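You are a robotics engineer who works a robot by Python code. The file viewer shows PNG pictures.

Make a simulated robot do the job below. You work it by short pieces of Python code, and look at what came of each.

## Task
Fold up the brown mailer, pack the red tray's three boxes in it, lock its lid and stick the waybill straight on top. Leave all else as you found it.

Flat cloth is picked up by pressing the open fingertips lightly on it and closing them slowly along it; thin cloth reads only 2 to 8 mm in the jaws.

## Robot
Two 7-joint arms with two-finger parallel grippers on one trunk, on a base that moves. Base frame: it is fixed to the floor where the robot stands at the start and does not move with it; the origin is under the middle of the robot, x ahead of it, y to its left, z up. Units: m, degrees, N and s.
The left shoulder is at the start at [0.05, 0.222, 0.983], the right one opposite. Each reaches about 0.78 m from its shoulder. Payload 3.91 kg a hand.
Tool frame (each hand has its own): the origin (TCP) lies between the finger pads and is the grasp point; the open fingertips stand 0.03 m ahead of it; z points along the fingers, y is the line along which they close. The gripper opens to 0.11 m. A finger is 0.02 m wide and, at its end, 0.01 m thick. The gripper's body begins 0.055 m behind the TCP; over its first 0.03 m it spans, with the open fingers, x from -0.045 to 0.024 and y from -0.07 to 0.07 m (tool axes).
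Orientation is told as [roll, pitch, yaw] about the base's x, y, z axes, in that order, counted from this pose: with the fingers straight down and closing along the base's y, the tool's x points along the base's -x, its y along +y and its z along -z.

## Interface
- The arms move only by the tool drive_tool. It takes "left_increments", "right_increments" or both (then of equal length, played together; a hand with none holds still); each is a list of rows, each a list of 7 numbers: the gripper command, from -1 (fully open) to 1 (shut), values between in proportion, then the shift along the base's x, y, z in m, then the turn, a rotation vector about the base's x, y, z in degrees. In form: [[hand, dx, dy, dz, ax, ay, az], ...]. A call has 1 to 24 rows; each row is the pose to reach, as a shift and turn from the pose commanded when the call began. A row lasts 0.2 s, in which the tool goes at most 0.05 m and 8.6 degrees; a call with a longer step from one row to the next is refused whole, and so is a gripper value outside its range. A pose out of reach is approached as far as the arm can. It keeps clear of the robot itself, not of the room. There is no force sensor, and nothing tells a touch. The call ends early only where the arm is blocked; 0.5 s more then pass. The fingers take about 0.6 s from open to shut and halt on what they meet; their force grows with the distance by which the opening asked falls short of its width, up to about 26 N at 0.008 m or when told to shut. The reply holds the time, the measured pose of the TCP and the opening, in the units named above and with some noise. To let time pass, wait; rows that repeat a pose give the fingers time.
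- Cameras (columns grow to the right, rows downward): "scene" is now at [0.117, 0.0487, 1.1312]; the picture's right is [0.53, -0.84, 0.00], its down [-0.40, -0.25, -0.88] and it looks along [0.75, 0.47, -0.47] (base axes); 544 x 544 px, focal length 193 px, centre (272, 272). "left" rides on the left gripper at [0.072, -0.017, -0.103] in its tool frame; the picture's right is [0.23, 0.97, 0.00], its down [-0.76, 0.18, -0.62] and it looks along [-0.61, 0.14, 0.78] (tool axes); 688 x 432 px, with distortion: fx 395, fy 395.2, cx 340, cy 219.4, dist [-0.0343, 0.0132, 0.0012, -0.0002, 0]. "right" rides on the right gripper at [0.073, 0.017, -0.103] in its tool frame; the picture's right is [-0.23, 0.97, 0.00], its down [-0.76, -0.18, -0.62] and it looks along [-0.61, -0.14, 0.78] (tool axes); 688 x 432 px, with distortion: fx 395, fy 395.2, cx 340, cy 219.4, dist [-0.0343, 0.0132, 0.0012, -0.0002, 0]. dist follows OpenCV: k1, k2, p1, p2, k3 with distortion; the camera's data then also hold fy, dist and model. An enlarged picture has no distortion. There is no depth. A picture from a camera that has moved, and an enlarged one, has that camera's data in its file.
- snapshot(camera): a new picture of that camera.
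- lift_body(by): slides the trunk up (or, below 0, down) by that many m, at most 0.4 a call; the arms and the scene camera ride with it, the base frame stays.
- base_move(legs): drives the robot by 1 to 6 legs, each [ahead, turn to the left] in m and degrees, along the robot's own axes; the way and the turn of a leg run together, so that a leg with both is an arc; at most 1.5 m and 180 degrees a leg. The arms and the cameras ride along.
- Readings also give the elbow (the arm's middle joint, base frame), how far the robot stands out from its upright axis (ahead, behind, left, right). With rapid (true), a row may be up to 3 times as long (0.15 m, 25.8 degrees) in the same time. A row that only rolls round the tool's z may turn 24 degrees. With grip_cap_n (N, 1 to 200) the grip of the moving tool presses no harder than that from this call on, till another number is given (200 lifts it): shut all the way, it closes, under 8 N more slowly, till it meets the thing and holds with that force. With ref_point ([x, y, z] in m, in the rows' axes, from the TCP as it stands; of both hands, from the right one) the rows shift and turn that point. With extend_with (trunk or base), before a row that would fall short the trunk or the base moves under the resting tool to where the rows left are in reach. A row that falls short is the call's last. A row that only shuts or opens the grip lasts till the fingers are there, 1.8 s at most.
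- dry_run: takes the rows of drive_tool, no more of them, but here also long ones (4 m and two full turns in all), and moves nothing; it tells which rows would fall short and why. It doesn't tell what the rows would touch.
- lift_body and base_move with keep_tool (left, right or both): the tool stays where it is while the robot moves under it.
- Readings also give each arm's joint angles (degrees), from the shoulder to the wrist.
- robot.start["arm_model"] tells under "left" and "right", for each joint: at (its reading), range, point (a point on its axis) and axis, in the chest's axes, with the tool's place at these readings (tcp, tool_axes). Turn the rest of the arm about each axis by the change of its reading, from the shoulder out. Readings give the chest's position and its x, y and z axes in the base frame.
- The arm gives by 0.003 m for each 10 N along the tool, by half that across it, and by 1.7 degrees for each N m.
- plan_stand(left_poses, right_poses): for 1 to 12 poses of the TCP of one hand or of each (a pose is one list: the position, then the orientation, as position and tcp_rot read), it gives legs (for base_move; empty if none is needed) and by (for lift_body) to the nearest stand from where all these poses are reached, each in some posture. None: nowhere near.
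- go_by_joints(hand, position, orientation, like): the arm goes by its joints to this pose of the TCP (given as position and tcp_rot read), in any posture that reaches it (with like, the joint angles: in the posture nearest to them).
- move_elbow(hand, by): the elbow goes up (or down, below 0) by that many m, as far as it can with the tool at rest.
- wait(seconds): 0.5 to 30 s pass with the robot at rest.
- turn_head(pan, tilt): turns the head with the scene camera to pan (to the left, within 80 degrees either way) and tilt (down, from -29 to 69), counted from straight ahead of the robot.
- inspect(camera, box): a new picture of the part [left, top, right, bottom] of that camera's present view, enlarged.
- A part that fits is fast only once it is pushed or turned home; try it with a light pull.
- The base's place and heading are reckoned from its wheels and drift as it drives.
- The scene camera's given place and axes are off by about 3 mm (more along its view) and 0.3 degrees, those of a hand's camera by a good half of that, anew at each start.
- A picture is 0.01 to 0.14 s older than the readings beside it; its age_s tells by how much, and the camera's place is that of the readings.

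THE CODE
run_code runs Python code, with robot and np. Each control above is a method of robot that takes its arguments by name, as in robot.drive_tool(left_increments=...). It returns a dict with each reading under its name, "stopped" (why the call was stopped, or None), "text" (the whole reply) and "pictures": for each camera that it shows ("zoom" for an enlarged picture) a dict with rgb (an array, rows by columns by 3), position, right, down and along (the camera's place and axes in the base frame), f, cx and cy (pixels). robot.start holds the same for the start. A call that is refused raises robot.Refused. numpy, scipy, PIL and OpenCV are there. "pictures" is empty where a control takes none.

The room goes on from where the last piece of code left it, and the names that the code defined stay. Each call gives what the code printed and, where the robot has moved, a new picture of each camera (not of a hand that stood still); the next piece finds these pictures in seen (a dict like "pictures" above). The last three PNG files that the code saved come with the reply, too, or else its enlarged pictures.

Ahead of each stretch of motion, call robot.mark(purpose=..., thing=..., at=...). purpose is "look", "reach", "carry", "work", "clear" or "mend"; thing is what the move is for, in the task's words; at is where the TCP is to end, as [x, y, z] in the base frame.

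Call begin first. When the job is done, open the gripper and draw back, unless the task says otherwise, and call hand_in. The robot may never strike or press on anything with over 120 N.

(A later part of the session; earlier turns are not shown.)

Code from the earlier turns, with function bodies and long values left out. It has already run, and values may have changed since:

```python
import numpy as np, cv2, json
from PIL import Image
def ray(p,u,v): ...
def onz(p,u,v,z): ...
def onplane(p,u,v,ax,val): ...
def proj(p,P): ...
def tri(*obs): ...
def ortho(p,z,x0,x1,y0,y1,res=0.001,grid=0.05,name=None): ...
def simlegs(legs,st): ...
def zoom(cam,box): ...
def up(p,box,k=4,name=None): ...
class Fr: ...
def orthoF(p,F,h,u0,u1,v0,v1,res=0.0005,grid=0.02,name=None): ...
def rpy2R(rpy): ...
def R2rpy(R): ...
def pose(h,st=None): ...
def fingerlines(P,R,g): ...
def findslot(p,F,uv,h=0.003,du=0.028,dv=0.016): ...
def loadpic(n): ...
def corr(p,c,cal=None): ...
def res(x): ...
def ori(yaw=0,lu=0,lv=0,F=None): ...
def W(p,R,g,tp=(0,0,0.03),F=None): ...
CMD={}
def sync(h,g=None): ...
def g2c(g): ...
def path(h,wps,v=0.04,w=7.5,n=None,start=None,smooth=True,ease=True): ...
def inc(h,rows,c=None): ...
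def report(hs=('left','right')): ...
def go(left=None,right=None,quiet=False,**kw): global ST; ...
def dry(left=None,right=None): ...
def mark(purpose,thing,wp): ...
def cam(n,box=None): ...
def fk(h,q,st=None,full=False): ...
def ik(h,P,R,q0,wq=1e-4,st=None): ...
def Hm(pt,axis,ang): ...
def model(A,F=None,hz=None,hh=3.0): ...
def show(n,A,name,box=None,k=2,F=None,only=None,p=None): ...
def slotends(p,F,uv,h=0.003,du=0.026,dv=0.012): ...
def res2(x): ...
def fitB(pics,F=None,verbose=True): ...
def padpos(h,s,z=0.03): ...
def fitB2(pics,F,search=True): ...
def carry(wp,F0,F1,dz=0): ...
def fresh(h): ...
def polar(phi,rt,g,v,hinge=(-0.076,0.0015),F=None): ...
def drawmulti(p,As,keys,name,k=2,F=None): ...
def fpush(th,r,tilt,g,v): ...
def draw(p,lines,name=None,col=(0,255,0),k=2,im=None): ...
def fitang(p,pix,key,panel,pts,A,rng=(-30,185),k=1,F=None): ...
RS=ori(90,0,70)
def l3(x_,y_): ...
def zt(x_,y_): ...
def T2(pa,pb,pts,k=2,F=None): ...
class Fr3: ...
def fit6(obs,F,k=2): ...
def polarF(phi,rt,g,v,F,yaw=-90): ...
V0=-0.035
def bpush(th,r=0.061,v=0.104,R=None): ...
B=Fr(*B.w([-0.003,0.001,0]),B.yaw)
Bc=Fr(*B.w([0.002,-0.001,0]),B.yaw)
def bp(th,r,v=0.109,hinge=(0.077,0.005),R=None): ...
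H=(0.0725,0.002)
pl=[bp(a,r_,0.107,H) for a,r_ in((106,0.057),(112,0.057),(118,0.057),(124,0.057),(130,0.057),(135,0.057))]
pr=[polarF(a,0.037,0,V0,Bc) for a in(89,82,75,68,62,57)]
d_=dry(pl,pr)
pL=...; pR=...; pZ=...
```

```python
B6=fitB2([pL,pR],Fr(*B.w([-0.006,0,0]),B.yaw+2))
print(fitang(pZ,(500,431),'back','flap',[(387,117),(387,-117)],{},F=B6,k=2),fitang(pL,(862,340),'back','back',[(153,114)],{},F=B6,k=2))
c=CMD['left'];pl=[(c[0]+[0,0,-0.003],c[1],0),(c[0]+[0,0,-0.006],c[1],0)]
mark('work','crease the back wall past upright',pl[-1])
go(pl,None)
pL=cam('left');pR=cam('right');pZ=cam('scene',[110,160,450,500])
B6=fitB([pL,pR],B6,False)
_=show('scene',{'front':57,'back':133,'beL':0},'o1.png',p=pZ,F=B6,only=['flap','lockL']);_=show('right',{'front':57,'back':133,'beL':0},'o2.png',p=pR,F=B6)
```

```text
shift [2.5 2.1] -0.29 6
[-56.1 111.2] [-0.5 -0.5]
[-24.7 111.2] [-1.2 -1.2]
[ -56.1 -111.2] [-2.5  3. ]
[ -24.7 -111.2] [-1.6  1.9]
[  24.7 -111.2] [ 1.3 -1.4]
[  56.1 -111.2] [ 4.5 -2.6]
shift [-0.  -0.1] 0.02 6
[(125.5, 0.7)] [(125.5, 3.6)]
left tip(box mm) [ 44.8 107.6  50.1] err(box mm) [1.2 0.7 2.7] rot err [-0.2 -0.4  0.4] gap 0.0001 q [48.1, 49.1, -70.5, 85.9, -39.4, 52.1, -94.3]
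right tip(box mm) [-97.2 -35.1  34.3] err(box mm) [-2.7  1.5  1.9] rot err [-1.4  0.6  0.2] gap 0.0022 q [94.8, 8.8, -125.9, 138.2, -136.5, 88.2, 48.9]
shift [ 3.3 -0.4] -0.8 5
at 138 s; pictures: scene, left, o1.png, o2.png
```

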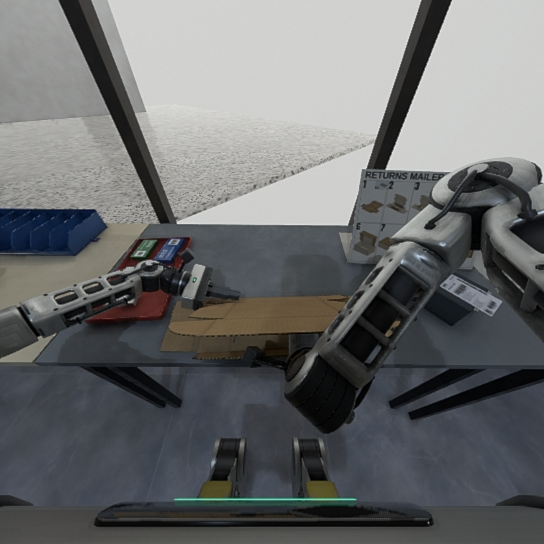

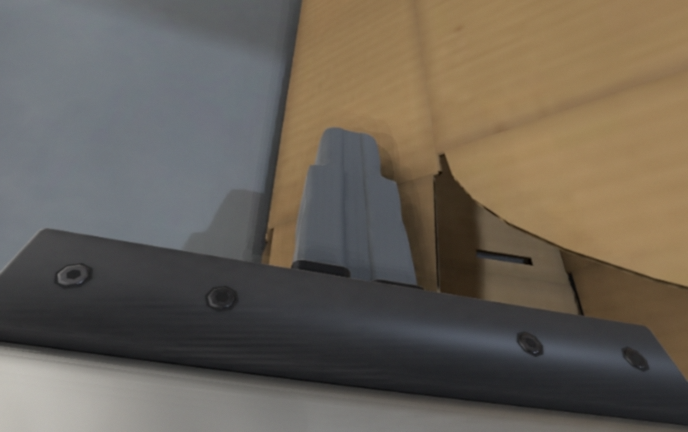

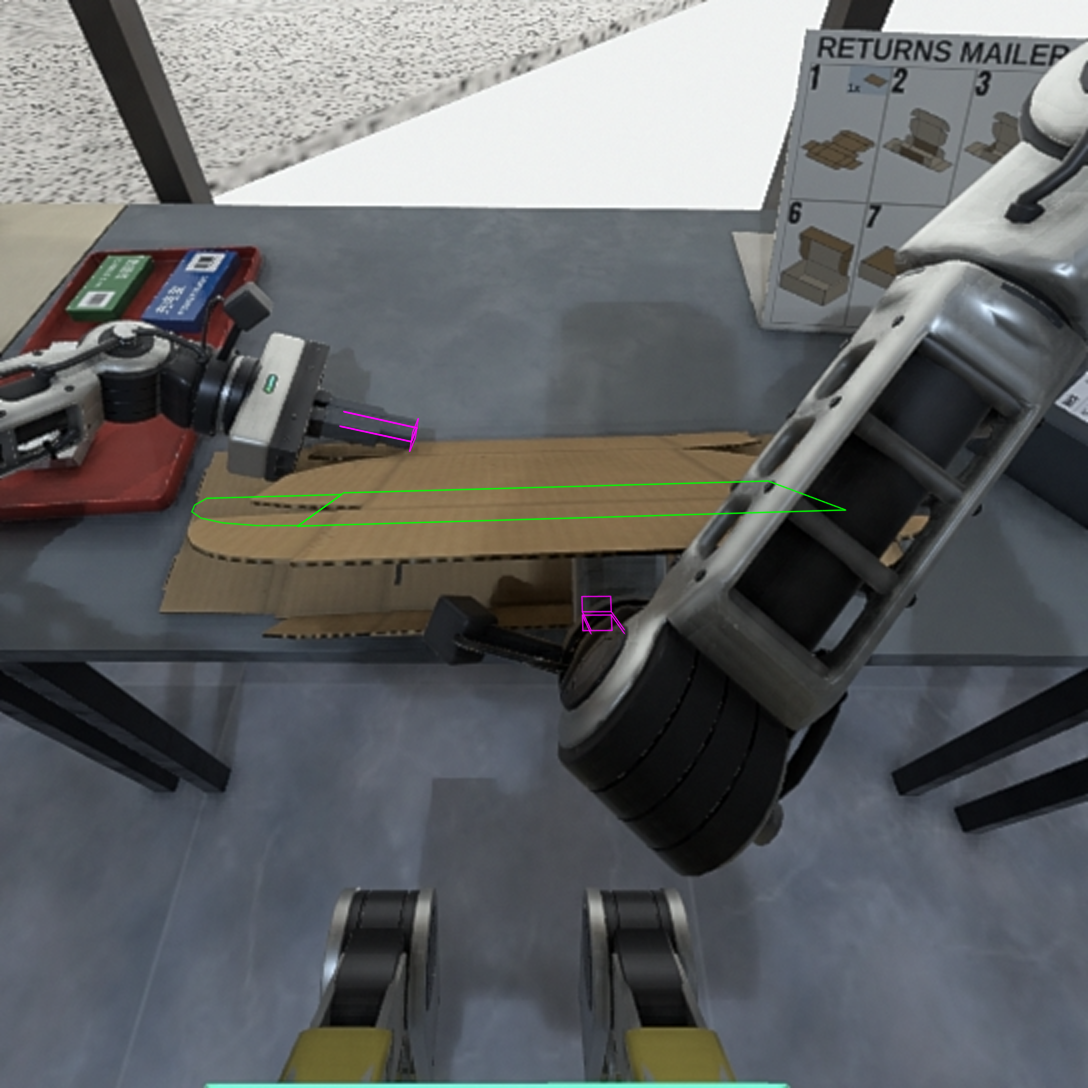

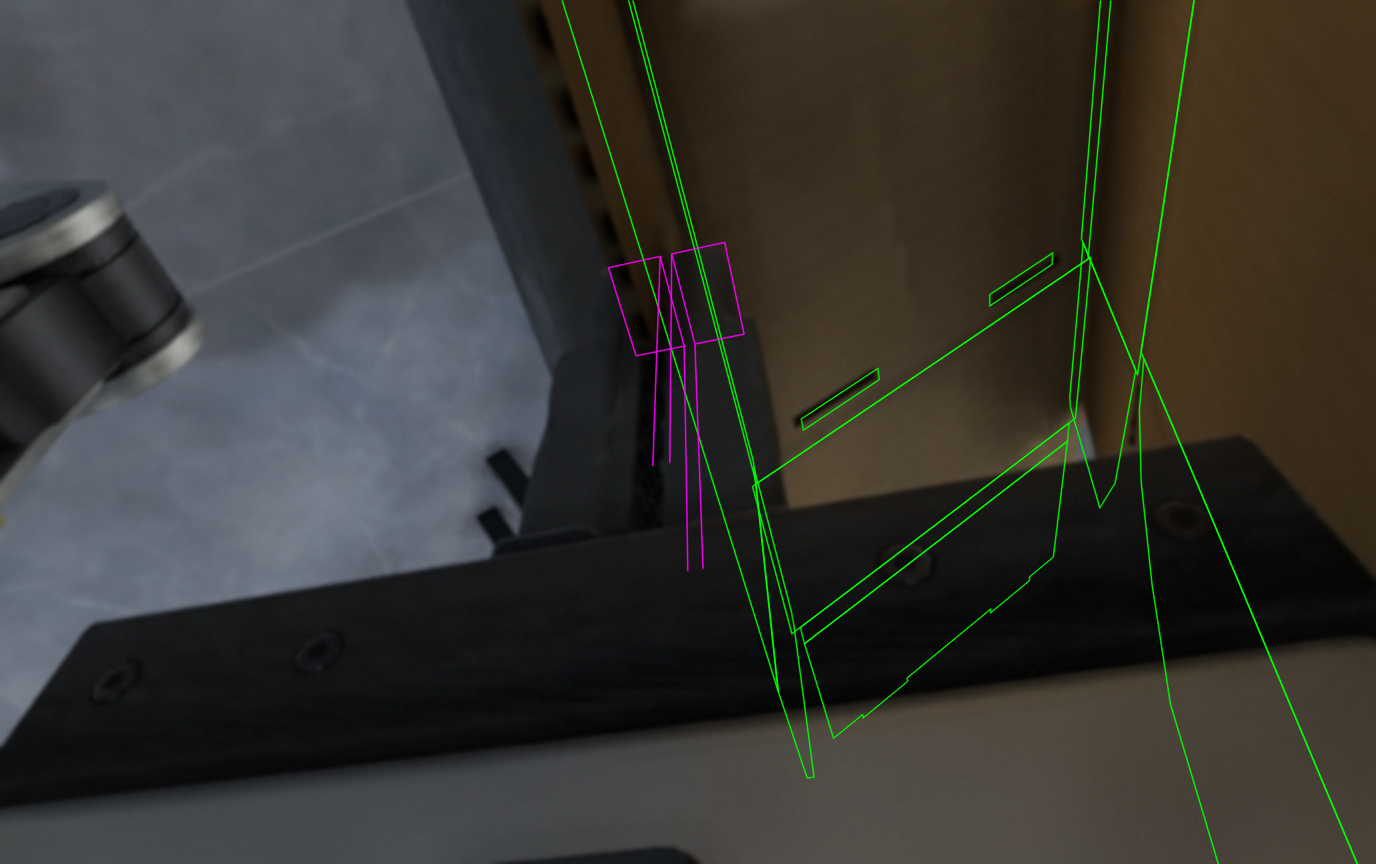

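```python
ST=robot.wait(seconds=18)
pl=[bp(a,r_,v_,(0.075,0.002)) for a,r_,v_ in((128,0.058,0.108),(116,0.059,0.109),(104,0.059,0.11),(92,0.058,0.114),(80,0.056,0.125),(68,0.054,0.145),(62,0.052,0.162))]
pr=[polarF(a,0.038,0,V0,Bc) for a in(57,60,66,73,80,84,84)]
mark('clear','back wall',pl[-1])
go(pl,pr)
pL=cam('left');pR=cam('right');pZ=cam('scene',[130,130,430,430])
B=fitB2([pL,pR,cam('scene',[215,280,295,360])],B)
_=show('scene',{'front':84,'back':80,'beL':0},'o1.png',p=pZ);_=show('left',{'front':84,'back':80,'beL':0},'o2.png',p=pL)
```

```text
left tip(box mm) [112.6 161.   41. ] err(box mm) [-0.1 -0.9  0.1] rot err [-0.2 -0.   0.1] gap 0.0001 q [53.9, 40.2, -69.4, 57.9, -36.4, 70.1, -102.0]
right tip(box mm) [-77.8 -33.6  42. ] err(box mm) [0.1 2.7 2.7] rot err [-0.6 -0.1  0. ] gap 0.002 q [100.3, 21.5, -118.1, 124.0, -102.0, 66.5, 14.3]
shift [ 1.8 -0.1] 0.04 10
[-24.7 111.2] [-4.8 -5. ]
[ 24.7 111.2] [-3.4 -4.8]
[ 56.1 111.2] [-2.4 -4.6]
[ -56.1 -111.2] [0.4 2.2]
[ -24.7 -111.2] [0.2 2.3]
[  24.7 -111.2] [-0.1  2.3]
[  56.1 -111.2] [-0.1  2.4]
[-24.7 111.2] [3.1 1.4]
[ 24.7 111.2] [3.5 1.9]
[ 56.1 111.2] [4. 2.]
shift [0. 0.] -0.02 10
at 158 s; pictures: scene, right, left, o1.png, o2.png
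```

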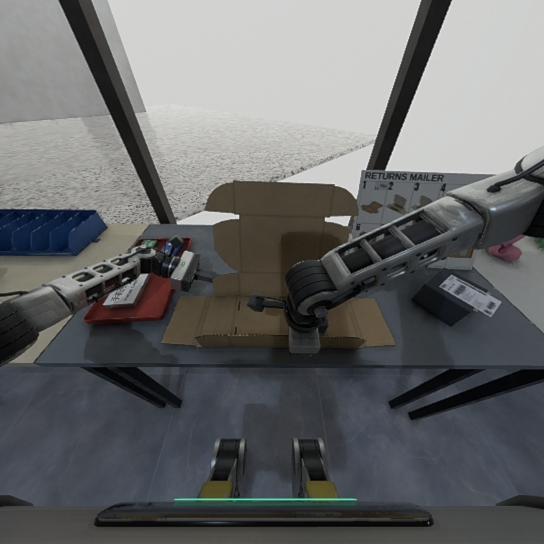

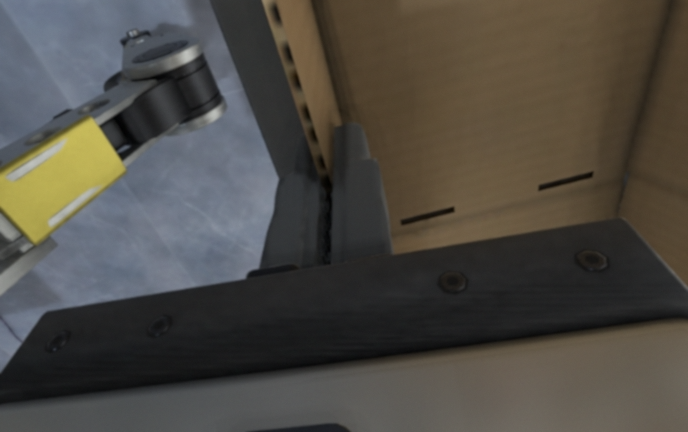

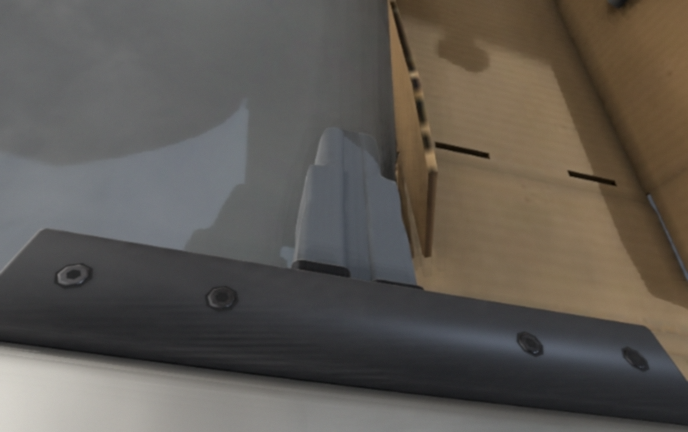

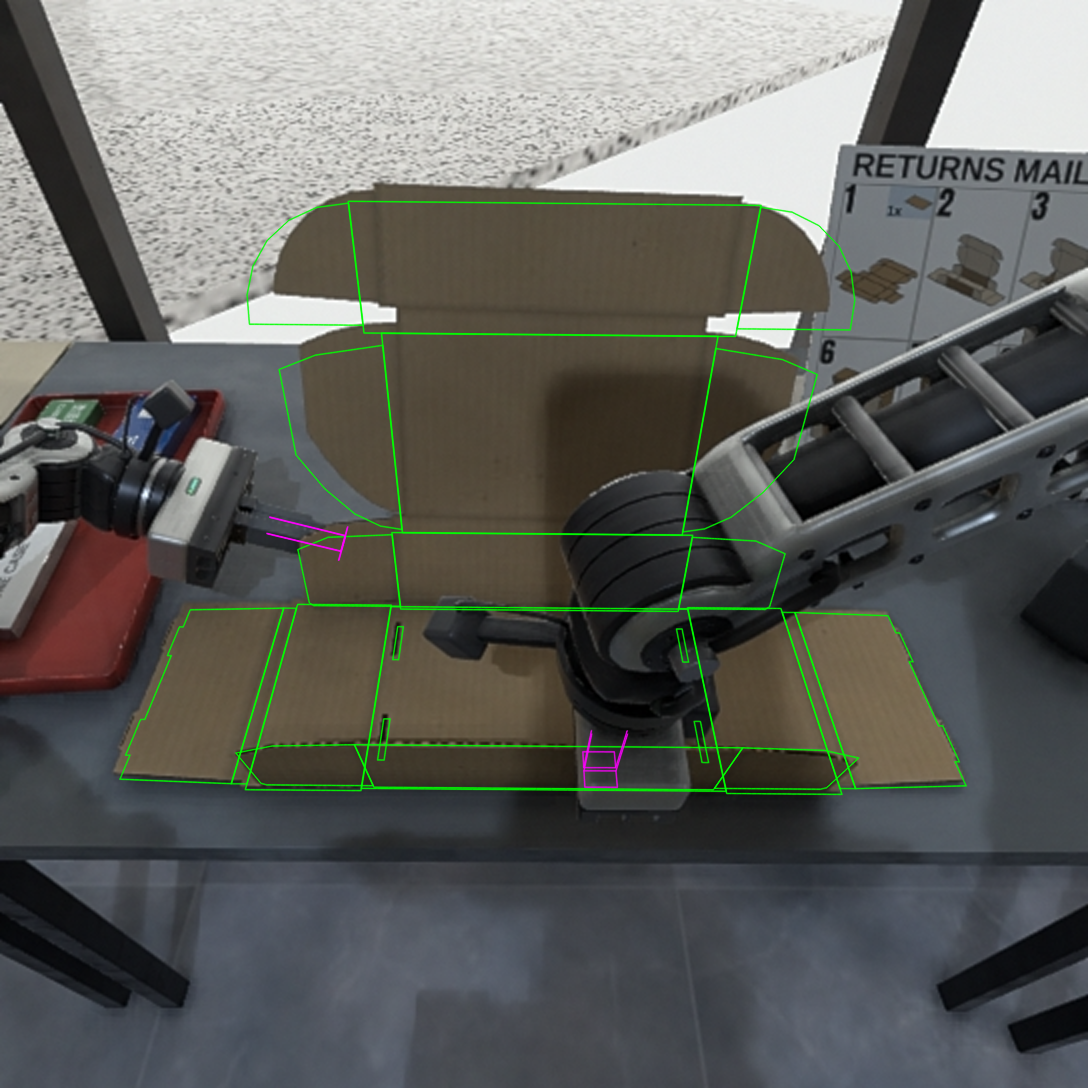

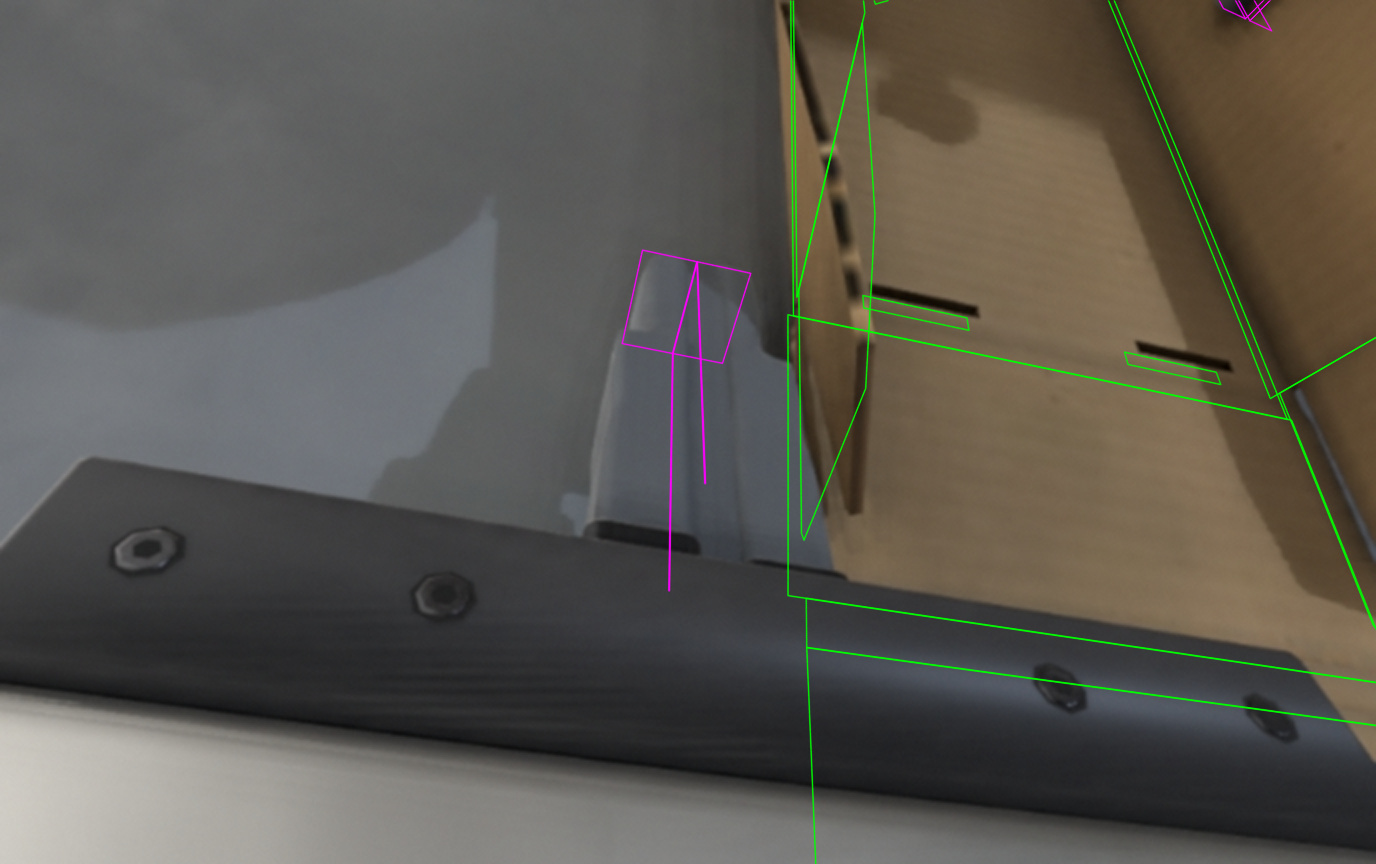

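```python
import inspect as _i
print(report())
```

```text
left tip(box mm) [110.8 161.1  41. ] err(box mm) [-0.1 -0.9  0.1] rot err [-0.2 -0.   0.1] gap 0.0001 q [53.9, 40.2, -69.4, 57.9, -36.4, 70.1, -102.0]
right tip(box mm) [-79.7 -33.5  42. ] err(box mm) [0.1 2.7 2.7] rot err [-0.6 -0.1  0. ] gap 0.002 q [100.3, 21.5, -118.1, 124.0, -102.0, 66.5, 14.3]
None
at 158 s; pictures: none, as the robot has not moved
```

```python
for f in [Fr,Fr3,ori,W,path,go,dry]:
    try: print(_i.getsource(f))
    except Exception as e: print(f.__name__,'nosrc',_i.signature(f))
A=dict(front=84,back=73,beL=12)
ps=show('scene',A,'o1.png',box=[130,130,430,430]);pl=show('left',A,'o2.png');pr=show('right',A,'o3.png')
```

```text
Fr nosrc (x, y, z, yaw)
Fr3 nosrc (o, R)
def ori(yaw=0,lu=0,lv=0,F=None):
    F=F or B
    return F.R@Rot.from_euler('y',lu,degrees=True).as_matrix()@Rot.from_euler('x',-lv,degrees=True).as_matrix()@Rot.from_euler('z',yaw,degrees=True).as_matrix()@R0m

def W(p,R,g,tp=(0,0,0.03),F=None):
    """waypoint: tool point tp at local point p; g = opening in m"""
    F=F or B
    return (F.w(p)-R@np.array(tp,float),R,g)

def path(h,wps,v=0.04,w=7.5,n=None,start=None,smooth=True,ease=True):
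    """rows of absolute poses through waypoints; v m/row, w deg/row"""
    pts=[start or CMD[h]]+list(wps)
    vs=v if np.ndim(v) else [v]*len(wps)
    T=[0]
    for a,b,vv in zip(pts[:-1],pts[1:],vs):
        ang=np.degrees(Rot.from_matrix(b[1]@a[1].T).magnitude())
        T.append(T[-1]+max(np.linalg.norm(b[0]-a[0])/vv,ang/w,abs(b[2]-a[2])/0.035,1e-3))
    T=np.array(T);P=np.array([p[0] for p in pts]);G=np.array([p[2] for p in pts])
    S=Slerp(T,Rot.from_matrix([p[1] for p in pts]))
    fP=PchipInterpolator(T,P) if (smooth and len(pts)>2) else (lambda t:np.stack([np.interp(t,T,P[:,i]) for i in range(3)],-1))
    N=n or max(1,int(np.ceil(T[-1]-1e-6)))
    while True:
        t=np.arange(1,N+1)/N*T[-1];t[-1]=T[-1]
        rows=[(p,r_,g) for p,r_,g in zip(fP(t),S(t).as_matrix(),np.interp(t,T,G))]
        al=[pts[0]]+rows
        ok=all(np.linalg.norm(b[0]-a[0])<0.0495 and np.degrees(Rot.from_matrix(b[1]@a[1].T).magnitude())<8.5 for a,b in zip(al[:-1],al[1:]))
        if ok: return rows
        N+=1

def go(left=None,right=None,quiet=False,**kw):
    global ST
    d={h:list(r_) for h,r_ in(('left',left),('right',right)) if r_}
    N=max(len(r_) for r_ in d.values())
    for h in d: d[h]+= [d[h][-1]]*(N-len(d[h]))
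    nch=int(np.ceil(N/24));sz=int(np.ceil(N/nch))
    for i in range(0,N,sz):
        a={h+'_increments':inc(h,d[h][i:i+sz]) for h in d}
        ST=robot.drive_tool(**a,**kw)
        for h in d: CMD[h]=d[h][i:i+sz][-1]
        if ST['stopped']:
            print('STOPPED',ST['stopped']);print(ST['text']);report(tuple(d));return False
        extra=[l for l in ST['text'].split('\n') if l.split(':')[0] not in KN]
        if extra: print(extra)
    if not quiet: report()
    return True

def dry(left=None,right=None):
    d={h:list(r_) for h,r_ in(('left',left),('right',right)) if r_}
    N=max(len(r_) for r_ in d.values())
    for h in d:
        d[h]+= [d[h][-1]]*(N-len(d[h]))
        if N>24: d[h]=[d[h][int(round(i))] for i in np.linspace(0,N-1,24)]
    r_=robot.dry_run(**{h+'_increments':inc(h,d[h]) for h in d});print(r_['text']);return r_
at 158 s; pictures: o1.png, o2.png, o3.png
```

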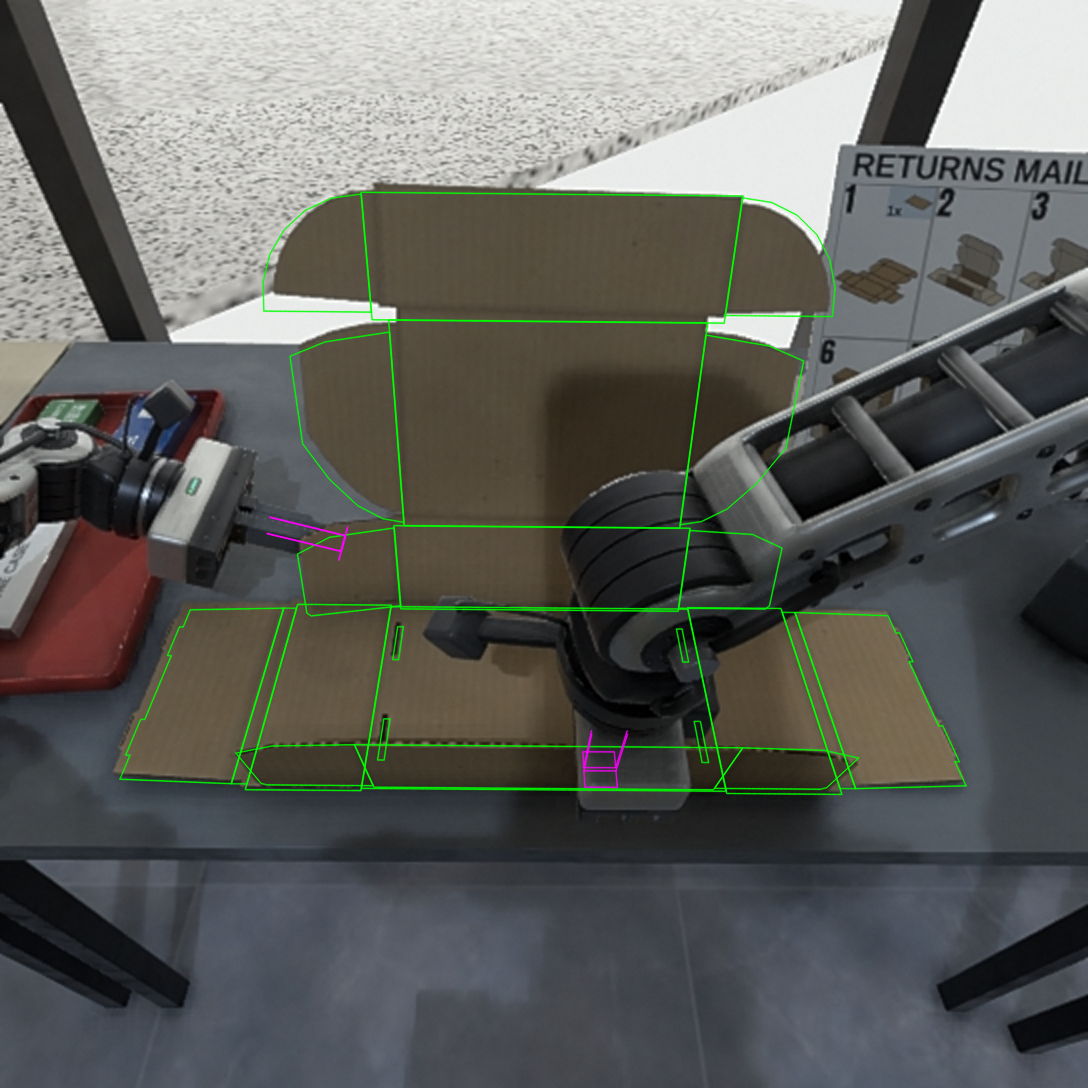

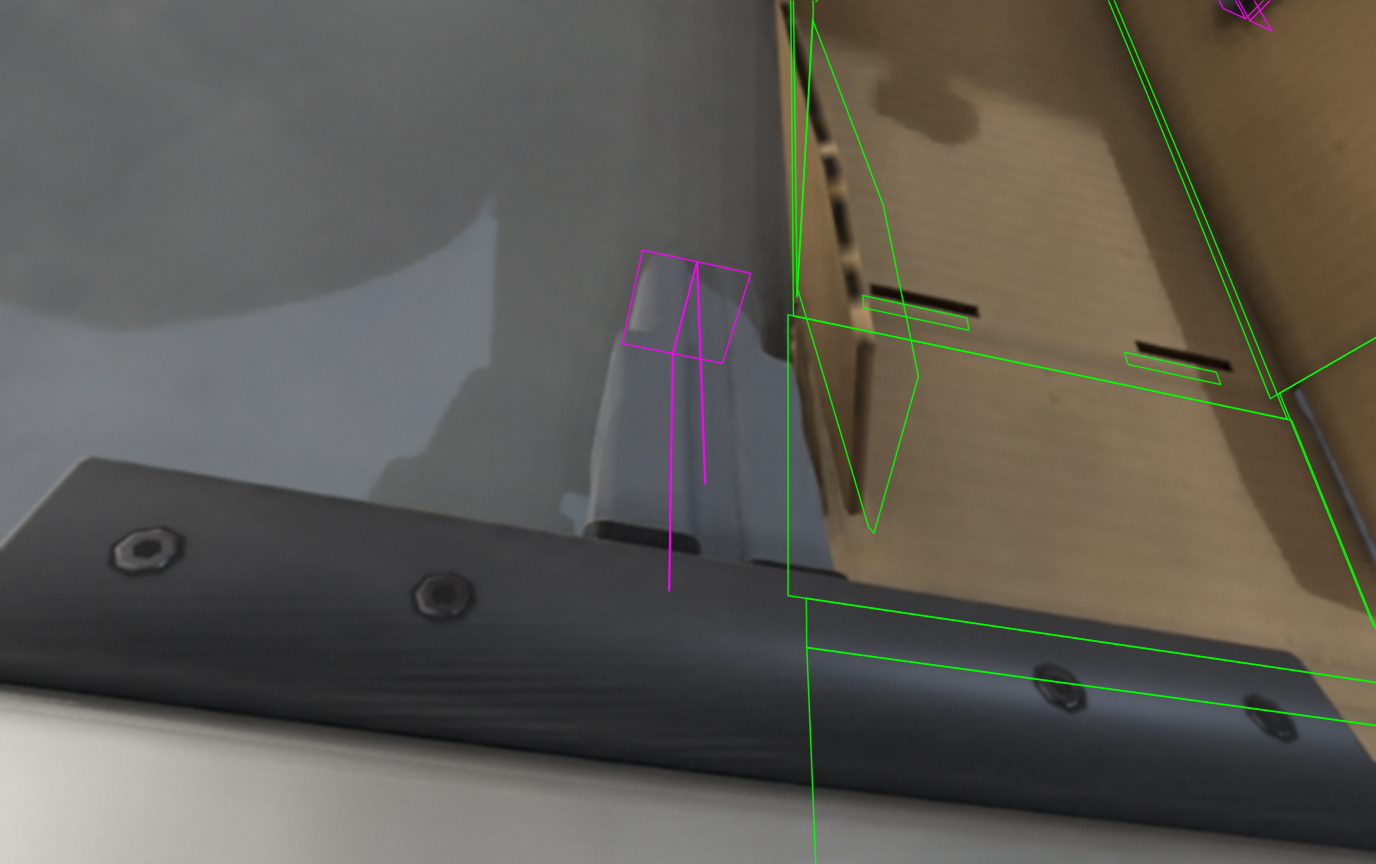

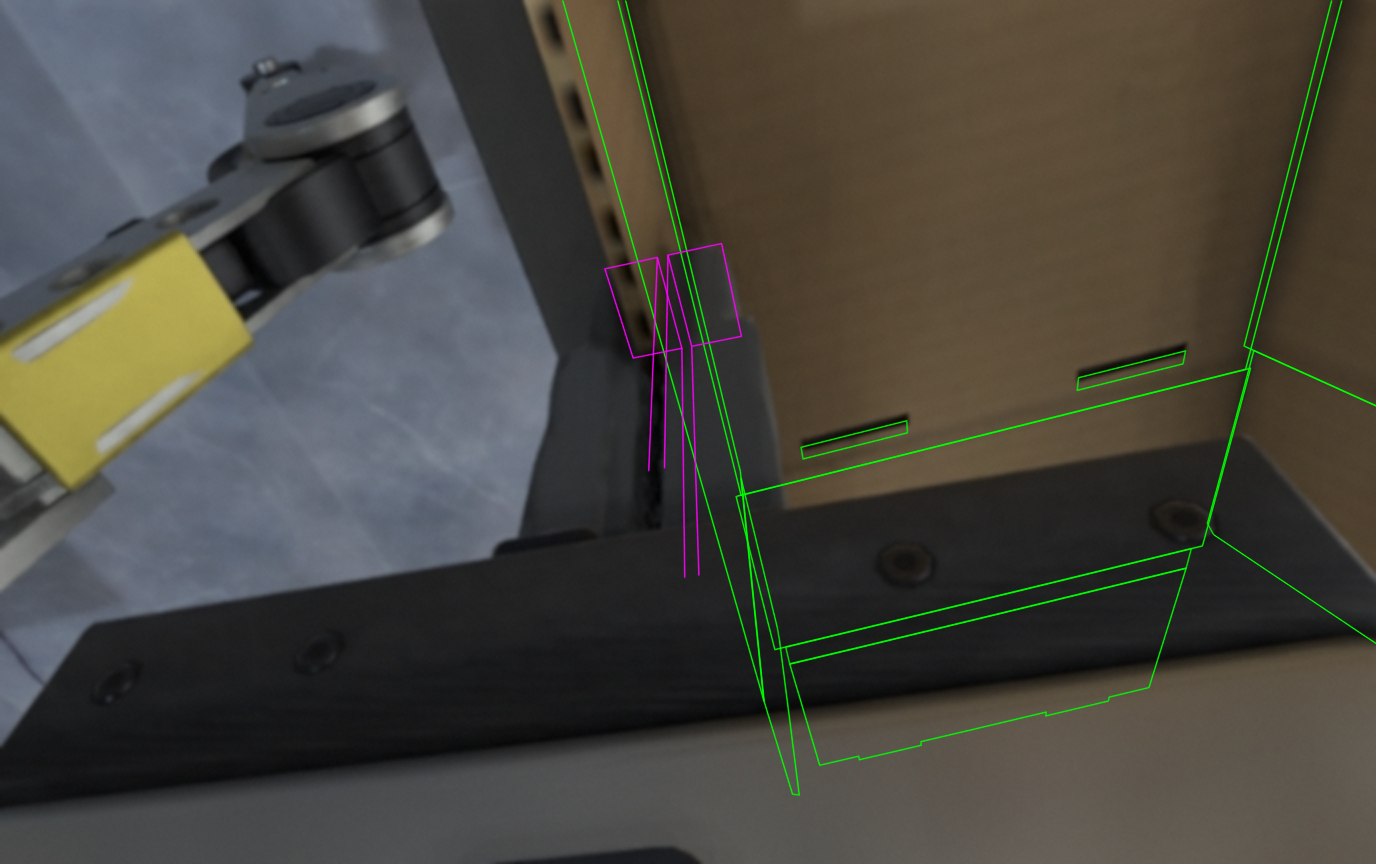

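```python
obs=[(pl,(56,111.2,3),(872,290)),(pl,(25,111.2,3),(978,312)),(pl,(-25,111.2,3),(1137,347)),(pl,(-56,111.2,3),(1231,367)),
(pr,(-56,-111.2,3),(803,445)),(pr,(-25,-111.2,3),(908,420)),(pr,(25,-111.2,3),(1078,376)),(pr,(56,-111.2,3),(1186,350)),
(ps,(73,285,3),(184,605)),(ps,(-73,285,3),(114,771)),(ps,(73,-285,3),(887,613)),(ps,(-73,-285,3),(965,784))]
B6=fit6(obs,B)
A=dict(front=84,back=73,beL=6)
show('scene',A,'o1.png',F=B6,p=ps);show('left',A,'o2.png',F=B6,p=pl)
p=cam('scene',[352,165,472,285]);Image.fromarray(cv2.resize(p['rgb'],None,fx=2,fy=2,interpolation=cv2.INTER_CUBIC)).save('o3.png')
```

```text
[-1.3  0.8 -1.1  0.8  0.1  0.4  0.5  0.3  0.7  2.3  0.9  1.6  1.5  1.4  1.   0.8  2.5 -2.5 -1.8  3.5 -3.1  0.8 -0.2  2.4]
origin [0.6 1.2 3.3] ypr [0.1 0.9 0.8]
at 158 s; pictures: o1.png, o2.png, o3.png
```

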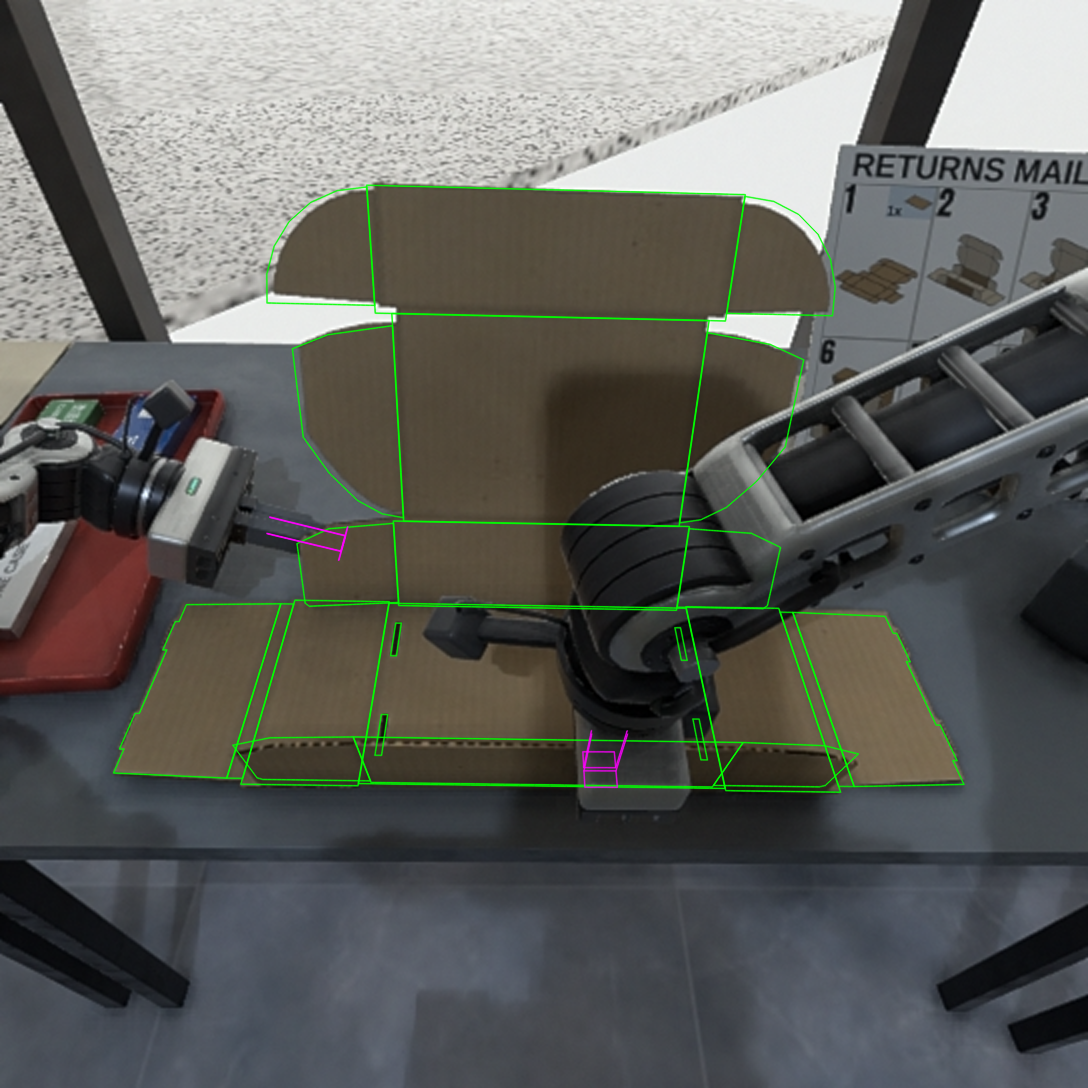

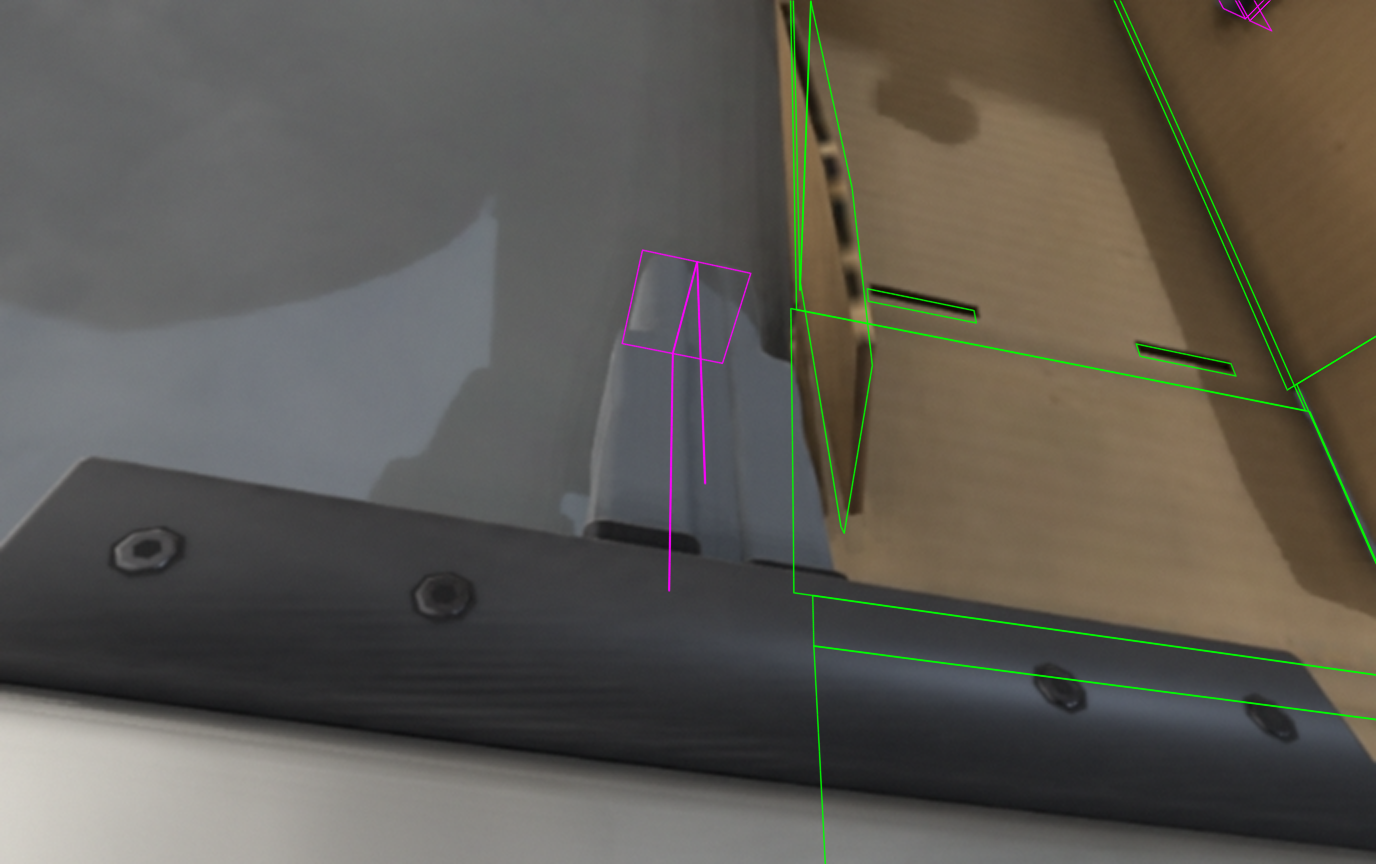

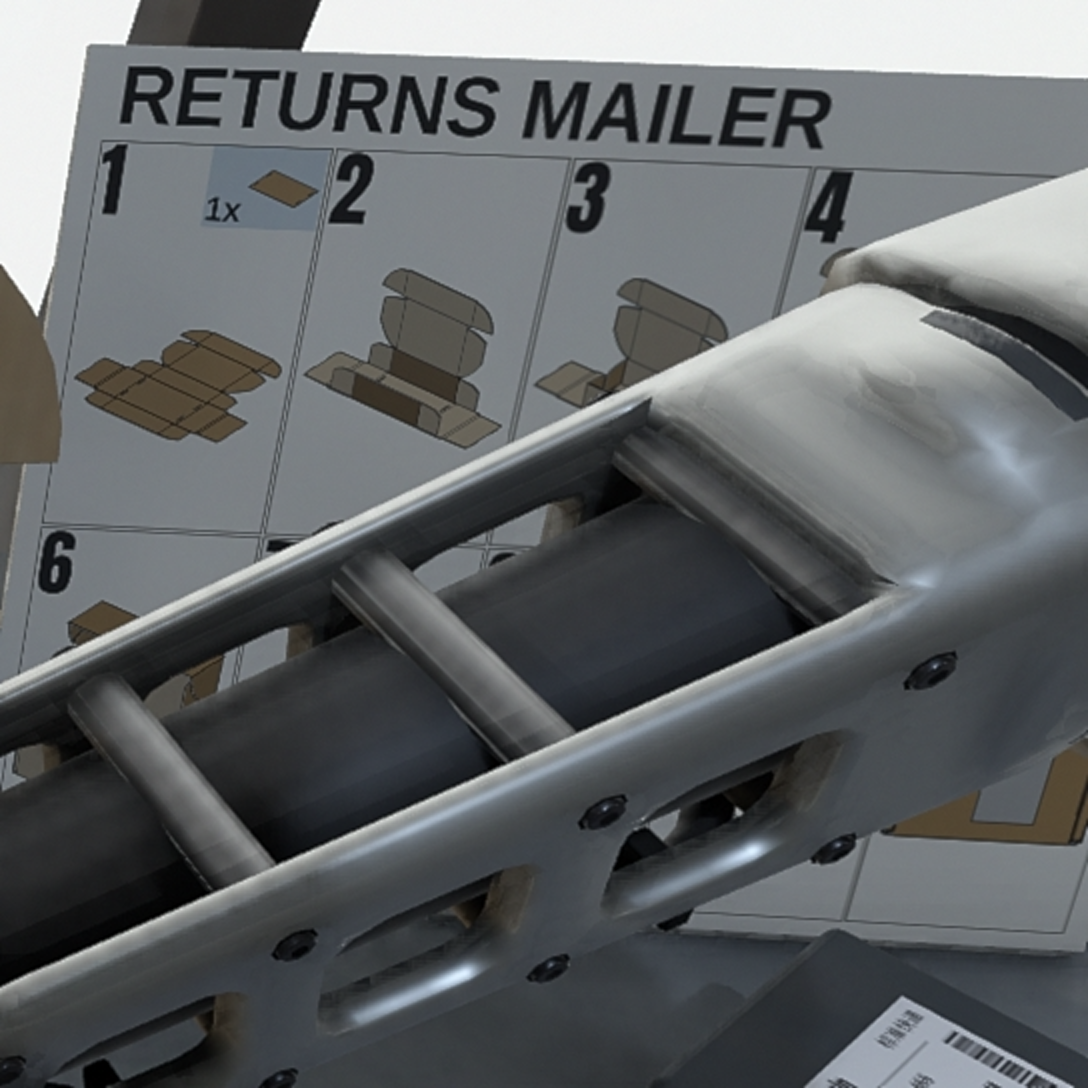

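```python
def earwp(side,wall,al,psi,F,r=0.050,s0=0.036,lv=75,sq=0.0,hv=0.116):
    """side +1 left/-1 right; wall +1 back/-1 front; al wall angle; psi ear angle"""
    a_=np.radians(al);p_=np.radians(psi)
    if psi<=90: n=r*np.sin(p_)-0.0015*np.cos(p_)-0.010; a=r*np.cos(p_)+0.0015*np.sin(p_)
    else: n=(r-0.010)*np.sin(p_)-0.0015*np.cos(p_); a=(r-0.010)*np.cos(p_)+0.0015*np.sin(p_)
    h=0.0015+s0*np.sin(a_)+max(n,0)*np.cos(a_)
    ui=0.076+s0*np.cos(a_)-n*np.sin(a_)+sq
    uo=0.076+(h+0.0085)/np.tan(a_)+0.0035
    if uo<ui: uo=ui
    R=ori(side*90,0,side*lv,F)
    return W([wall*(ui+uo)/2,side*(hv+a),h],R,uo-ui,F=F)
psis=[10,25,40,55,70,85,95,108,121,133]
wb=[earwp(1,1,73,p,B6) for p in psis]
for p,w in zip(psis,wb): print(p,(B.l(w[0]+w[1]@[0,0,.03])*1000).round(1),round(w[2]*1000,1))
rb=path('left',wb,v=0.010);print(len(rb))
dry(left=rb)
wf=[earwp(1,-1,84,p,B6) for p in psis]
RL=ori(90,0,75)
tr=[W([0.068,0.15,0.05],RL,0.045),W([0.03,0.2,0.055],RL,0.02),W([-0.06,0.206,0.05],RL,0),W([-0.102,0.195,0.043],RL,0),W([-0.102,0.17,0.04],RL,0)]
dry(left=rb[-1:]+path('left',tr+wf,start=rb[-1]))
```

```text
10 [ 92.1 166.3  40.2] 3.9
25 [ 86.6 162.7  43.1] 16.8
40 [ 81.8 156.   46.3] 28.5
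55 [ 77.9 146.6  48.9] 38.0
70 [ 75.2 135.1  50.7] 44.7
85 [ 73.8 122.5  51.4] 48.0
95 [ 73.7 114.6  51.4] 48.4
108 [ 74.3 105.7  50.8] 46.8
121 [75.8 97.3 49.7] 43.2
133 [77.9 90.5 48.2] 38.2
11
every row is in reach
every row is in reach
at 158 s; pictures: scene
```

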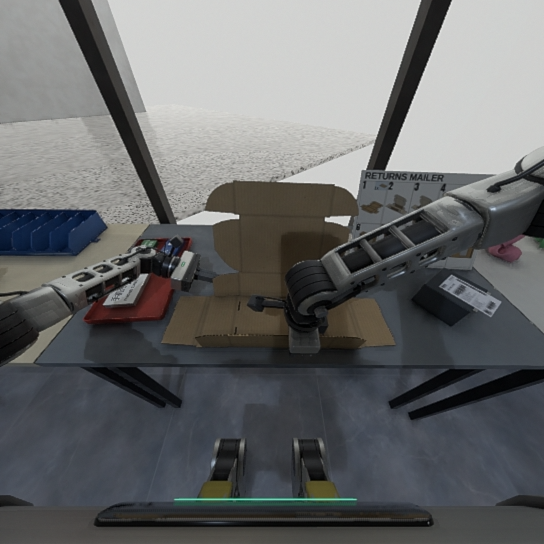

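```python
mark('work','left back ear of the mailer',wb[-1])
go(left=rb)
A=dict(front=84,back=73,beL=133)
ps=show('scene',A,'o1.png',box=[130,130,430,430],F=B6);pl=show('left',A,'o2.png',F=B6)
```

```text
left tip(box mm) [80.6 92.4 48.2] err(box mm) [2.5 1.9 0.2] rot err [0.1 0.1 0.5] gap 0.0387 q [49.1, 40.6, -68.6, 73.0, -36.8, 57.3, -96.8]
right tip(box mm) [-78.1 -36.6  40. ] err(box mm) [ 1.7 -0.2  0.7] rot err [-0.8  0.1 -1.4] gap 0.004 q [100.3, 21.7, -118.2, 124.0, -101.8, 66.7, 15.3]
at 161 s; pictures: scene, left, o1.png, o2.png
```

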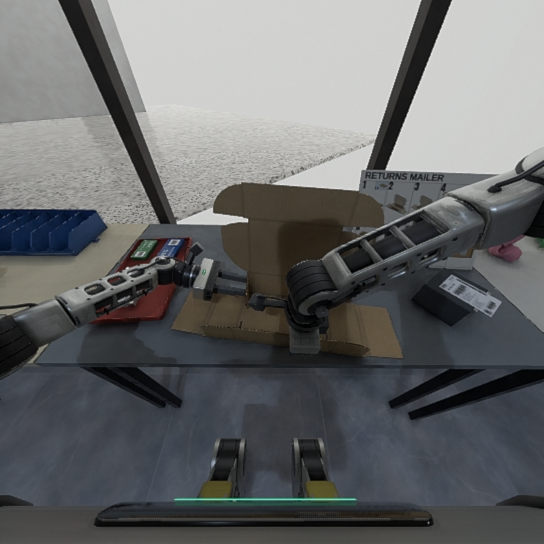

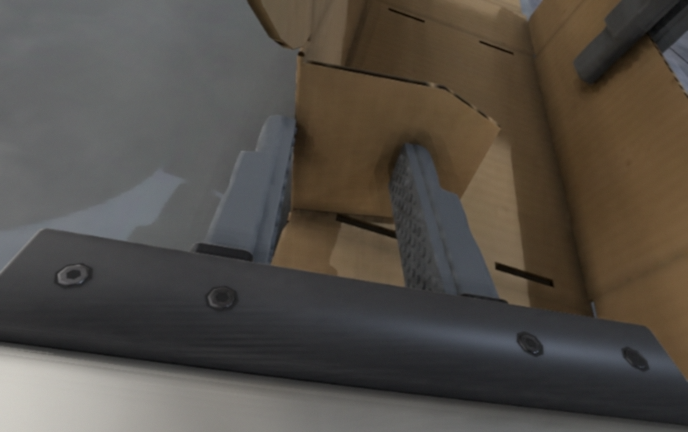

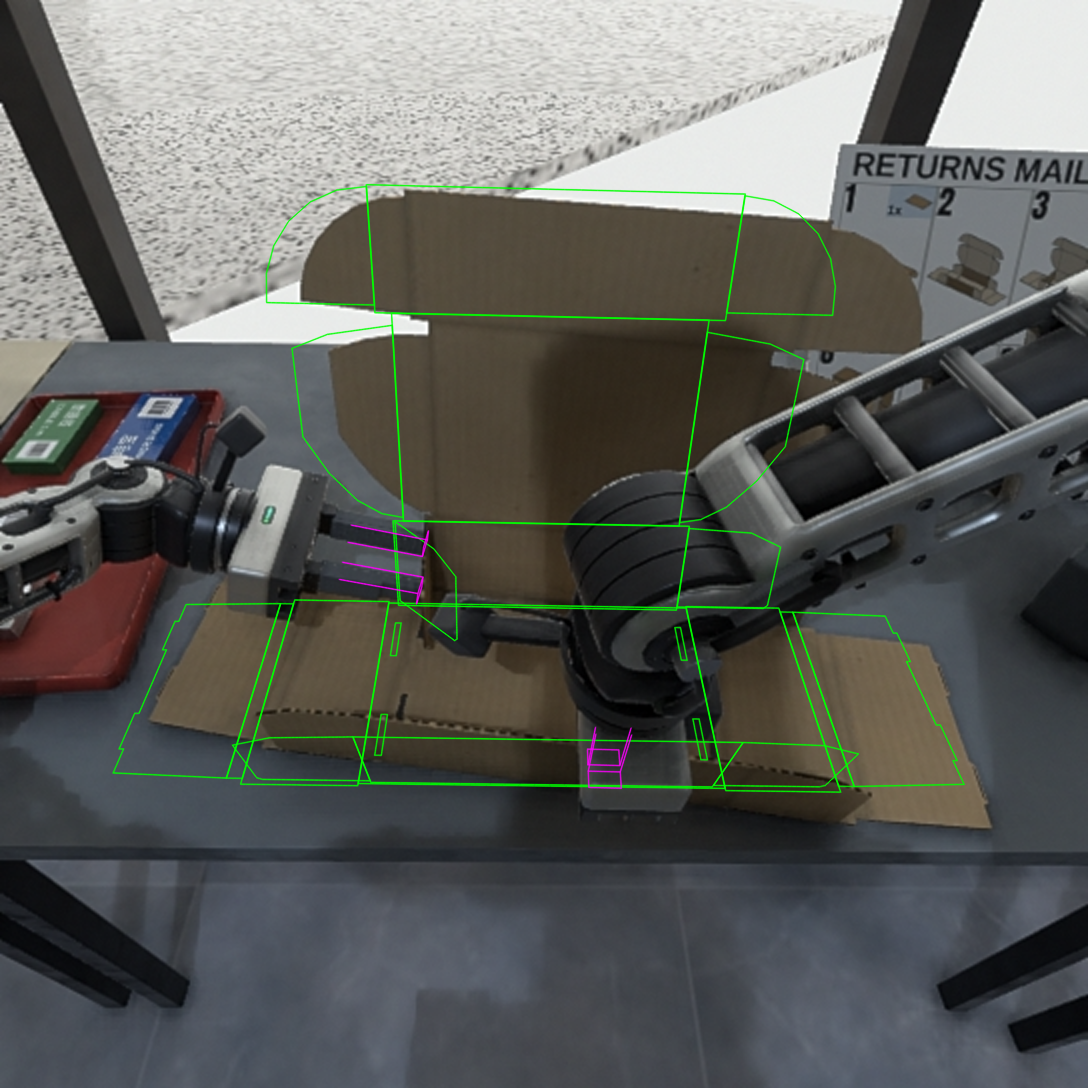

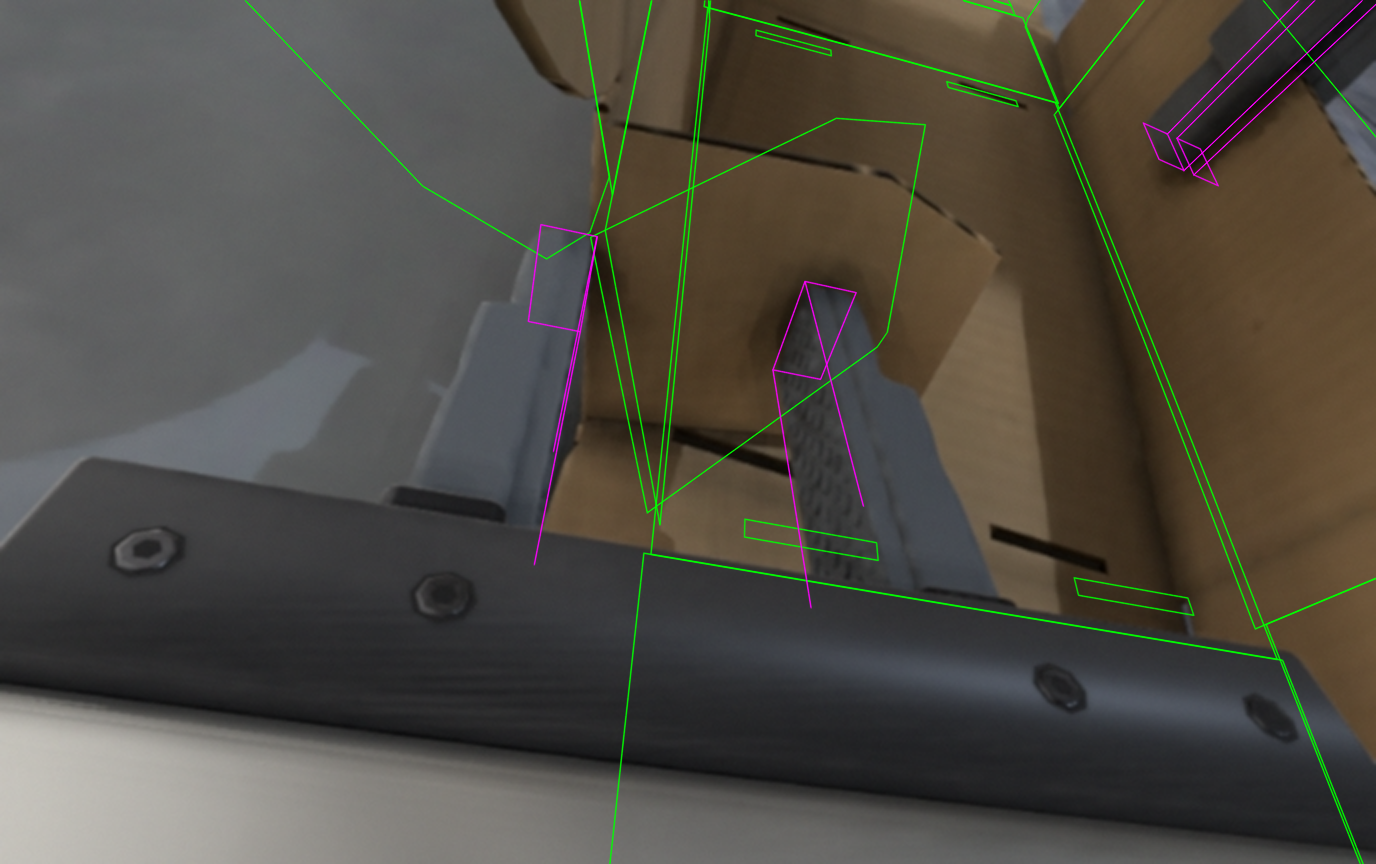

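```python
pr=cam('right');pl=cam('left')
Image.fromarray(up(pr,(0,0,688,432),2)).save('o1.png');Image.fromarray(up(pl,(0,0,688,432),2)).save('o2.png')
p=cam('left',[220,20,420,220]);Image.fromarray(cv2.resize(p['rgb'],None,fx=1.5,fy=1.5,interpolation=cv2.INTER_CUBIC)).save('o3.png')
```

```text
at 161 s; pictures: o1.png, o2.png, o3.png
```

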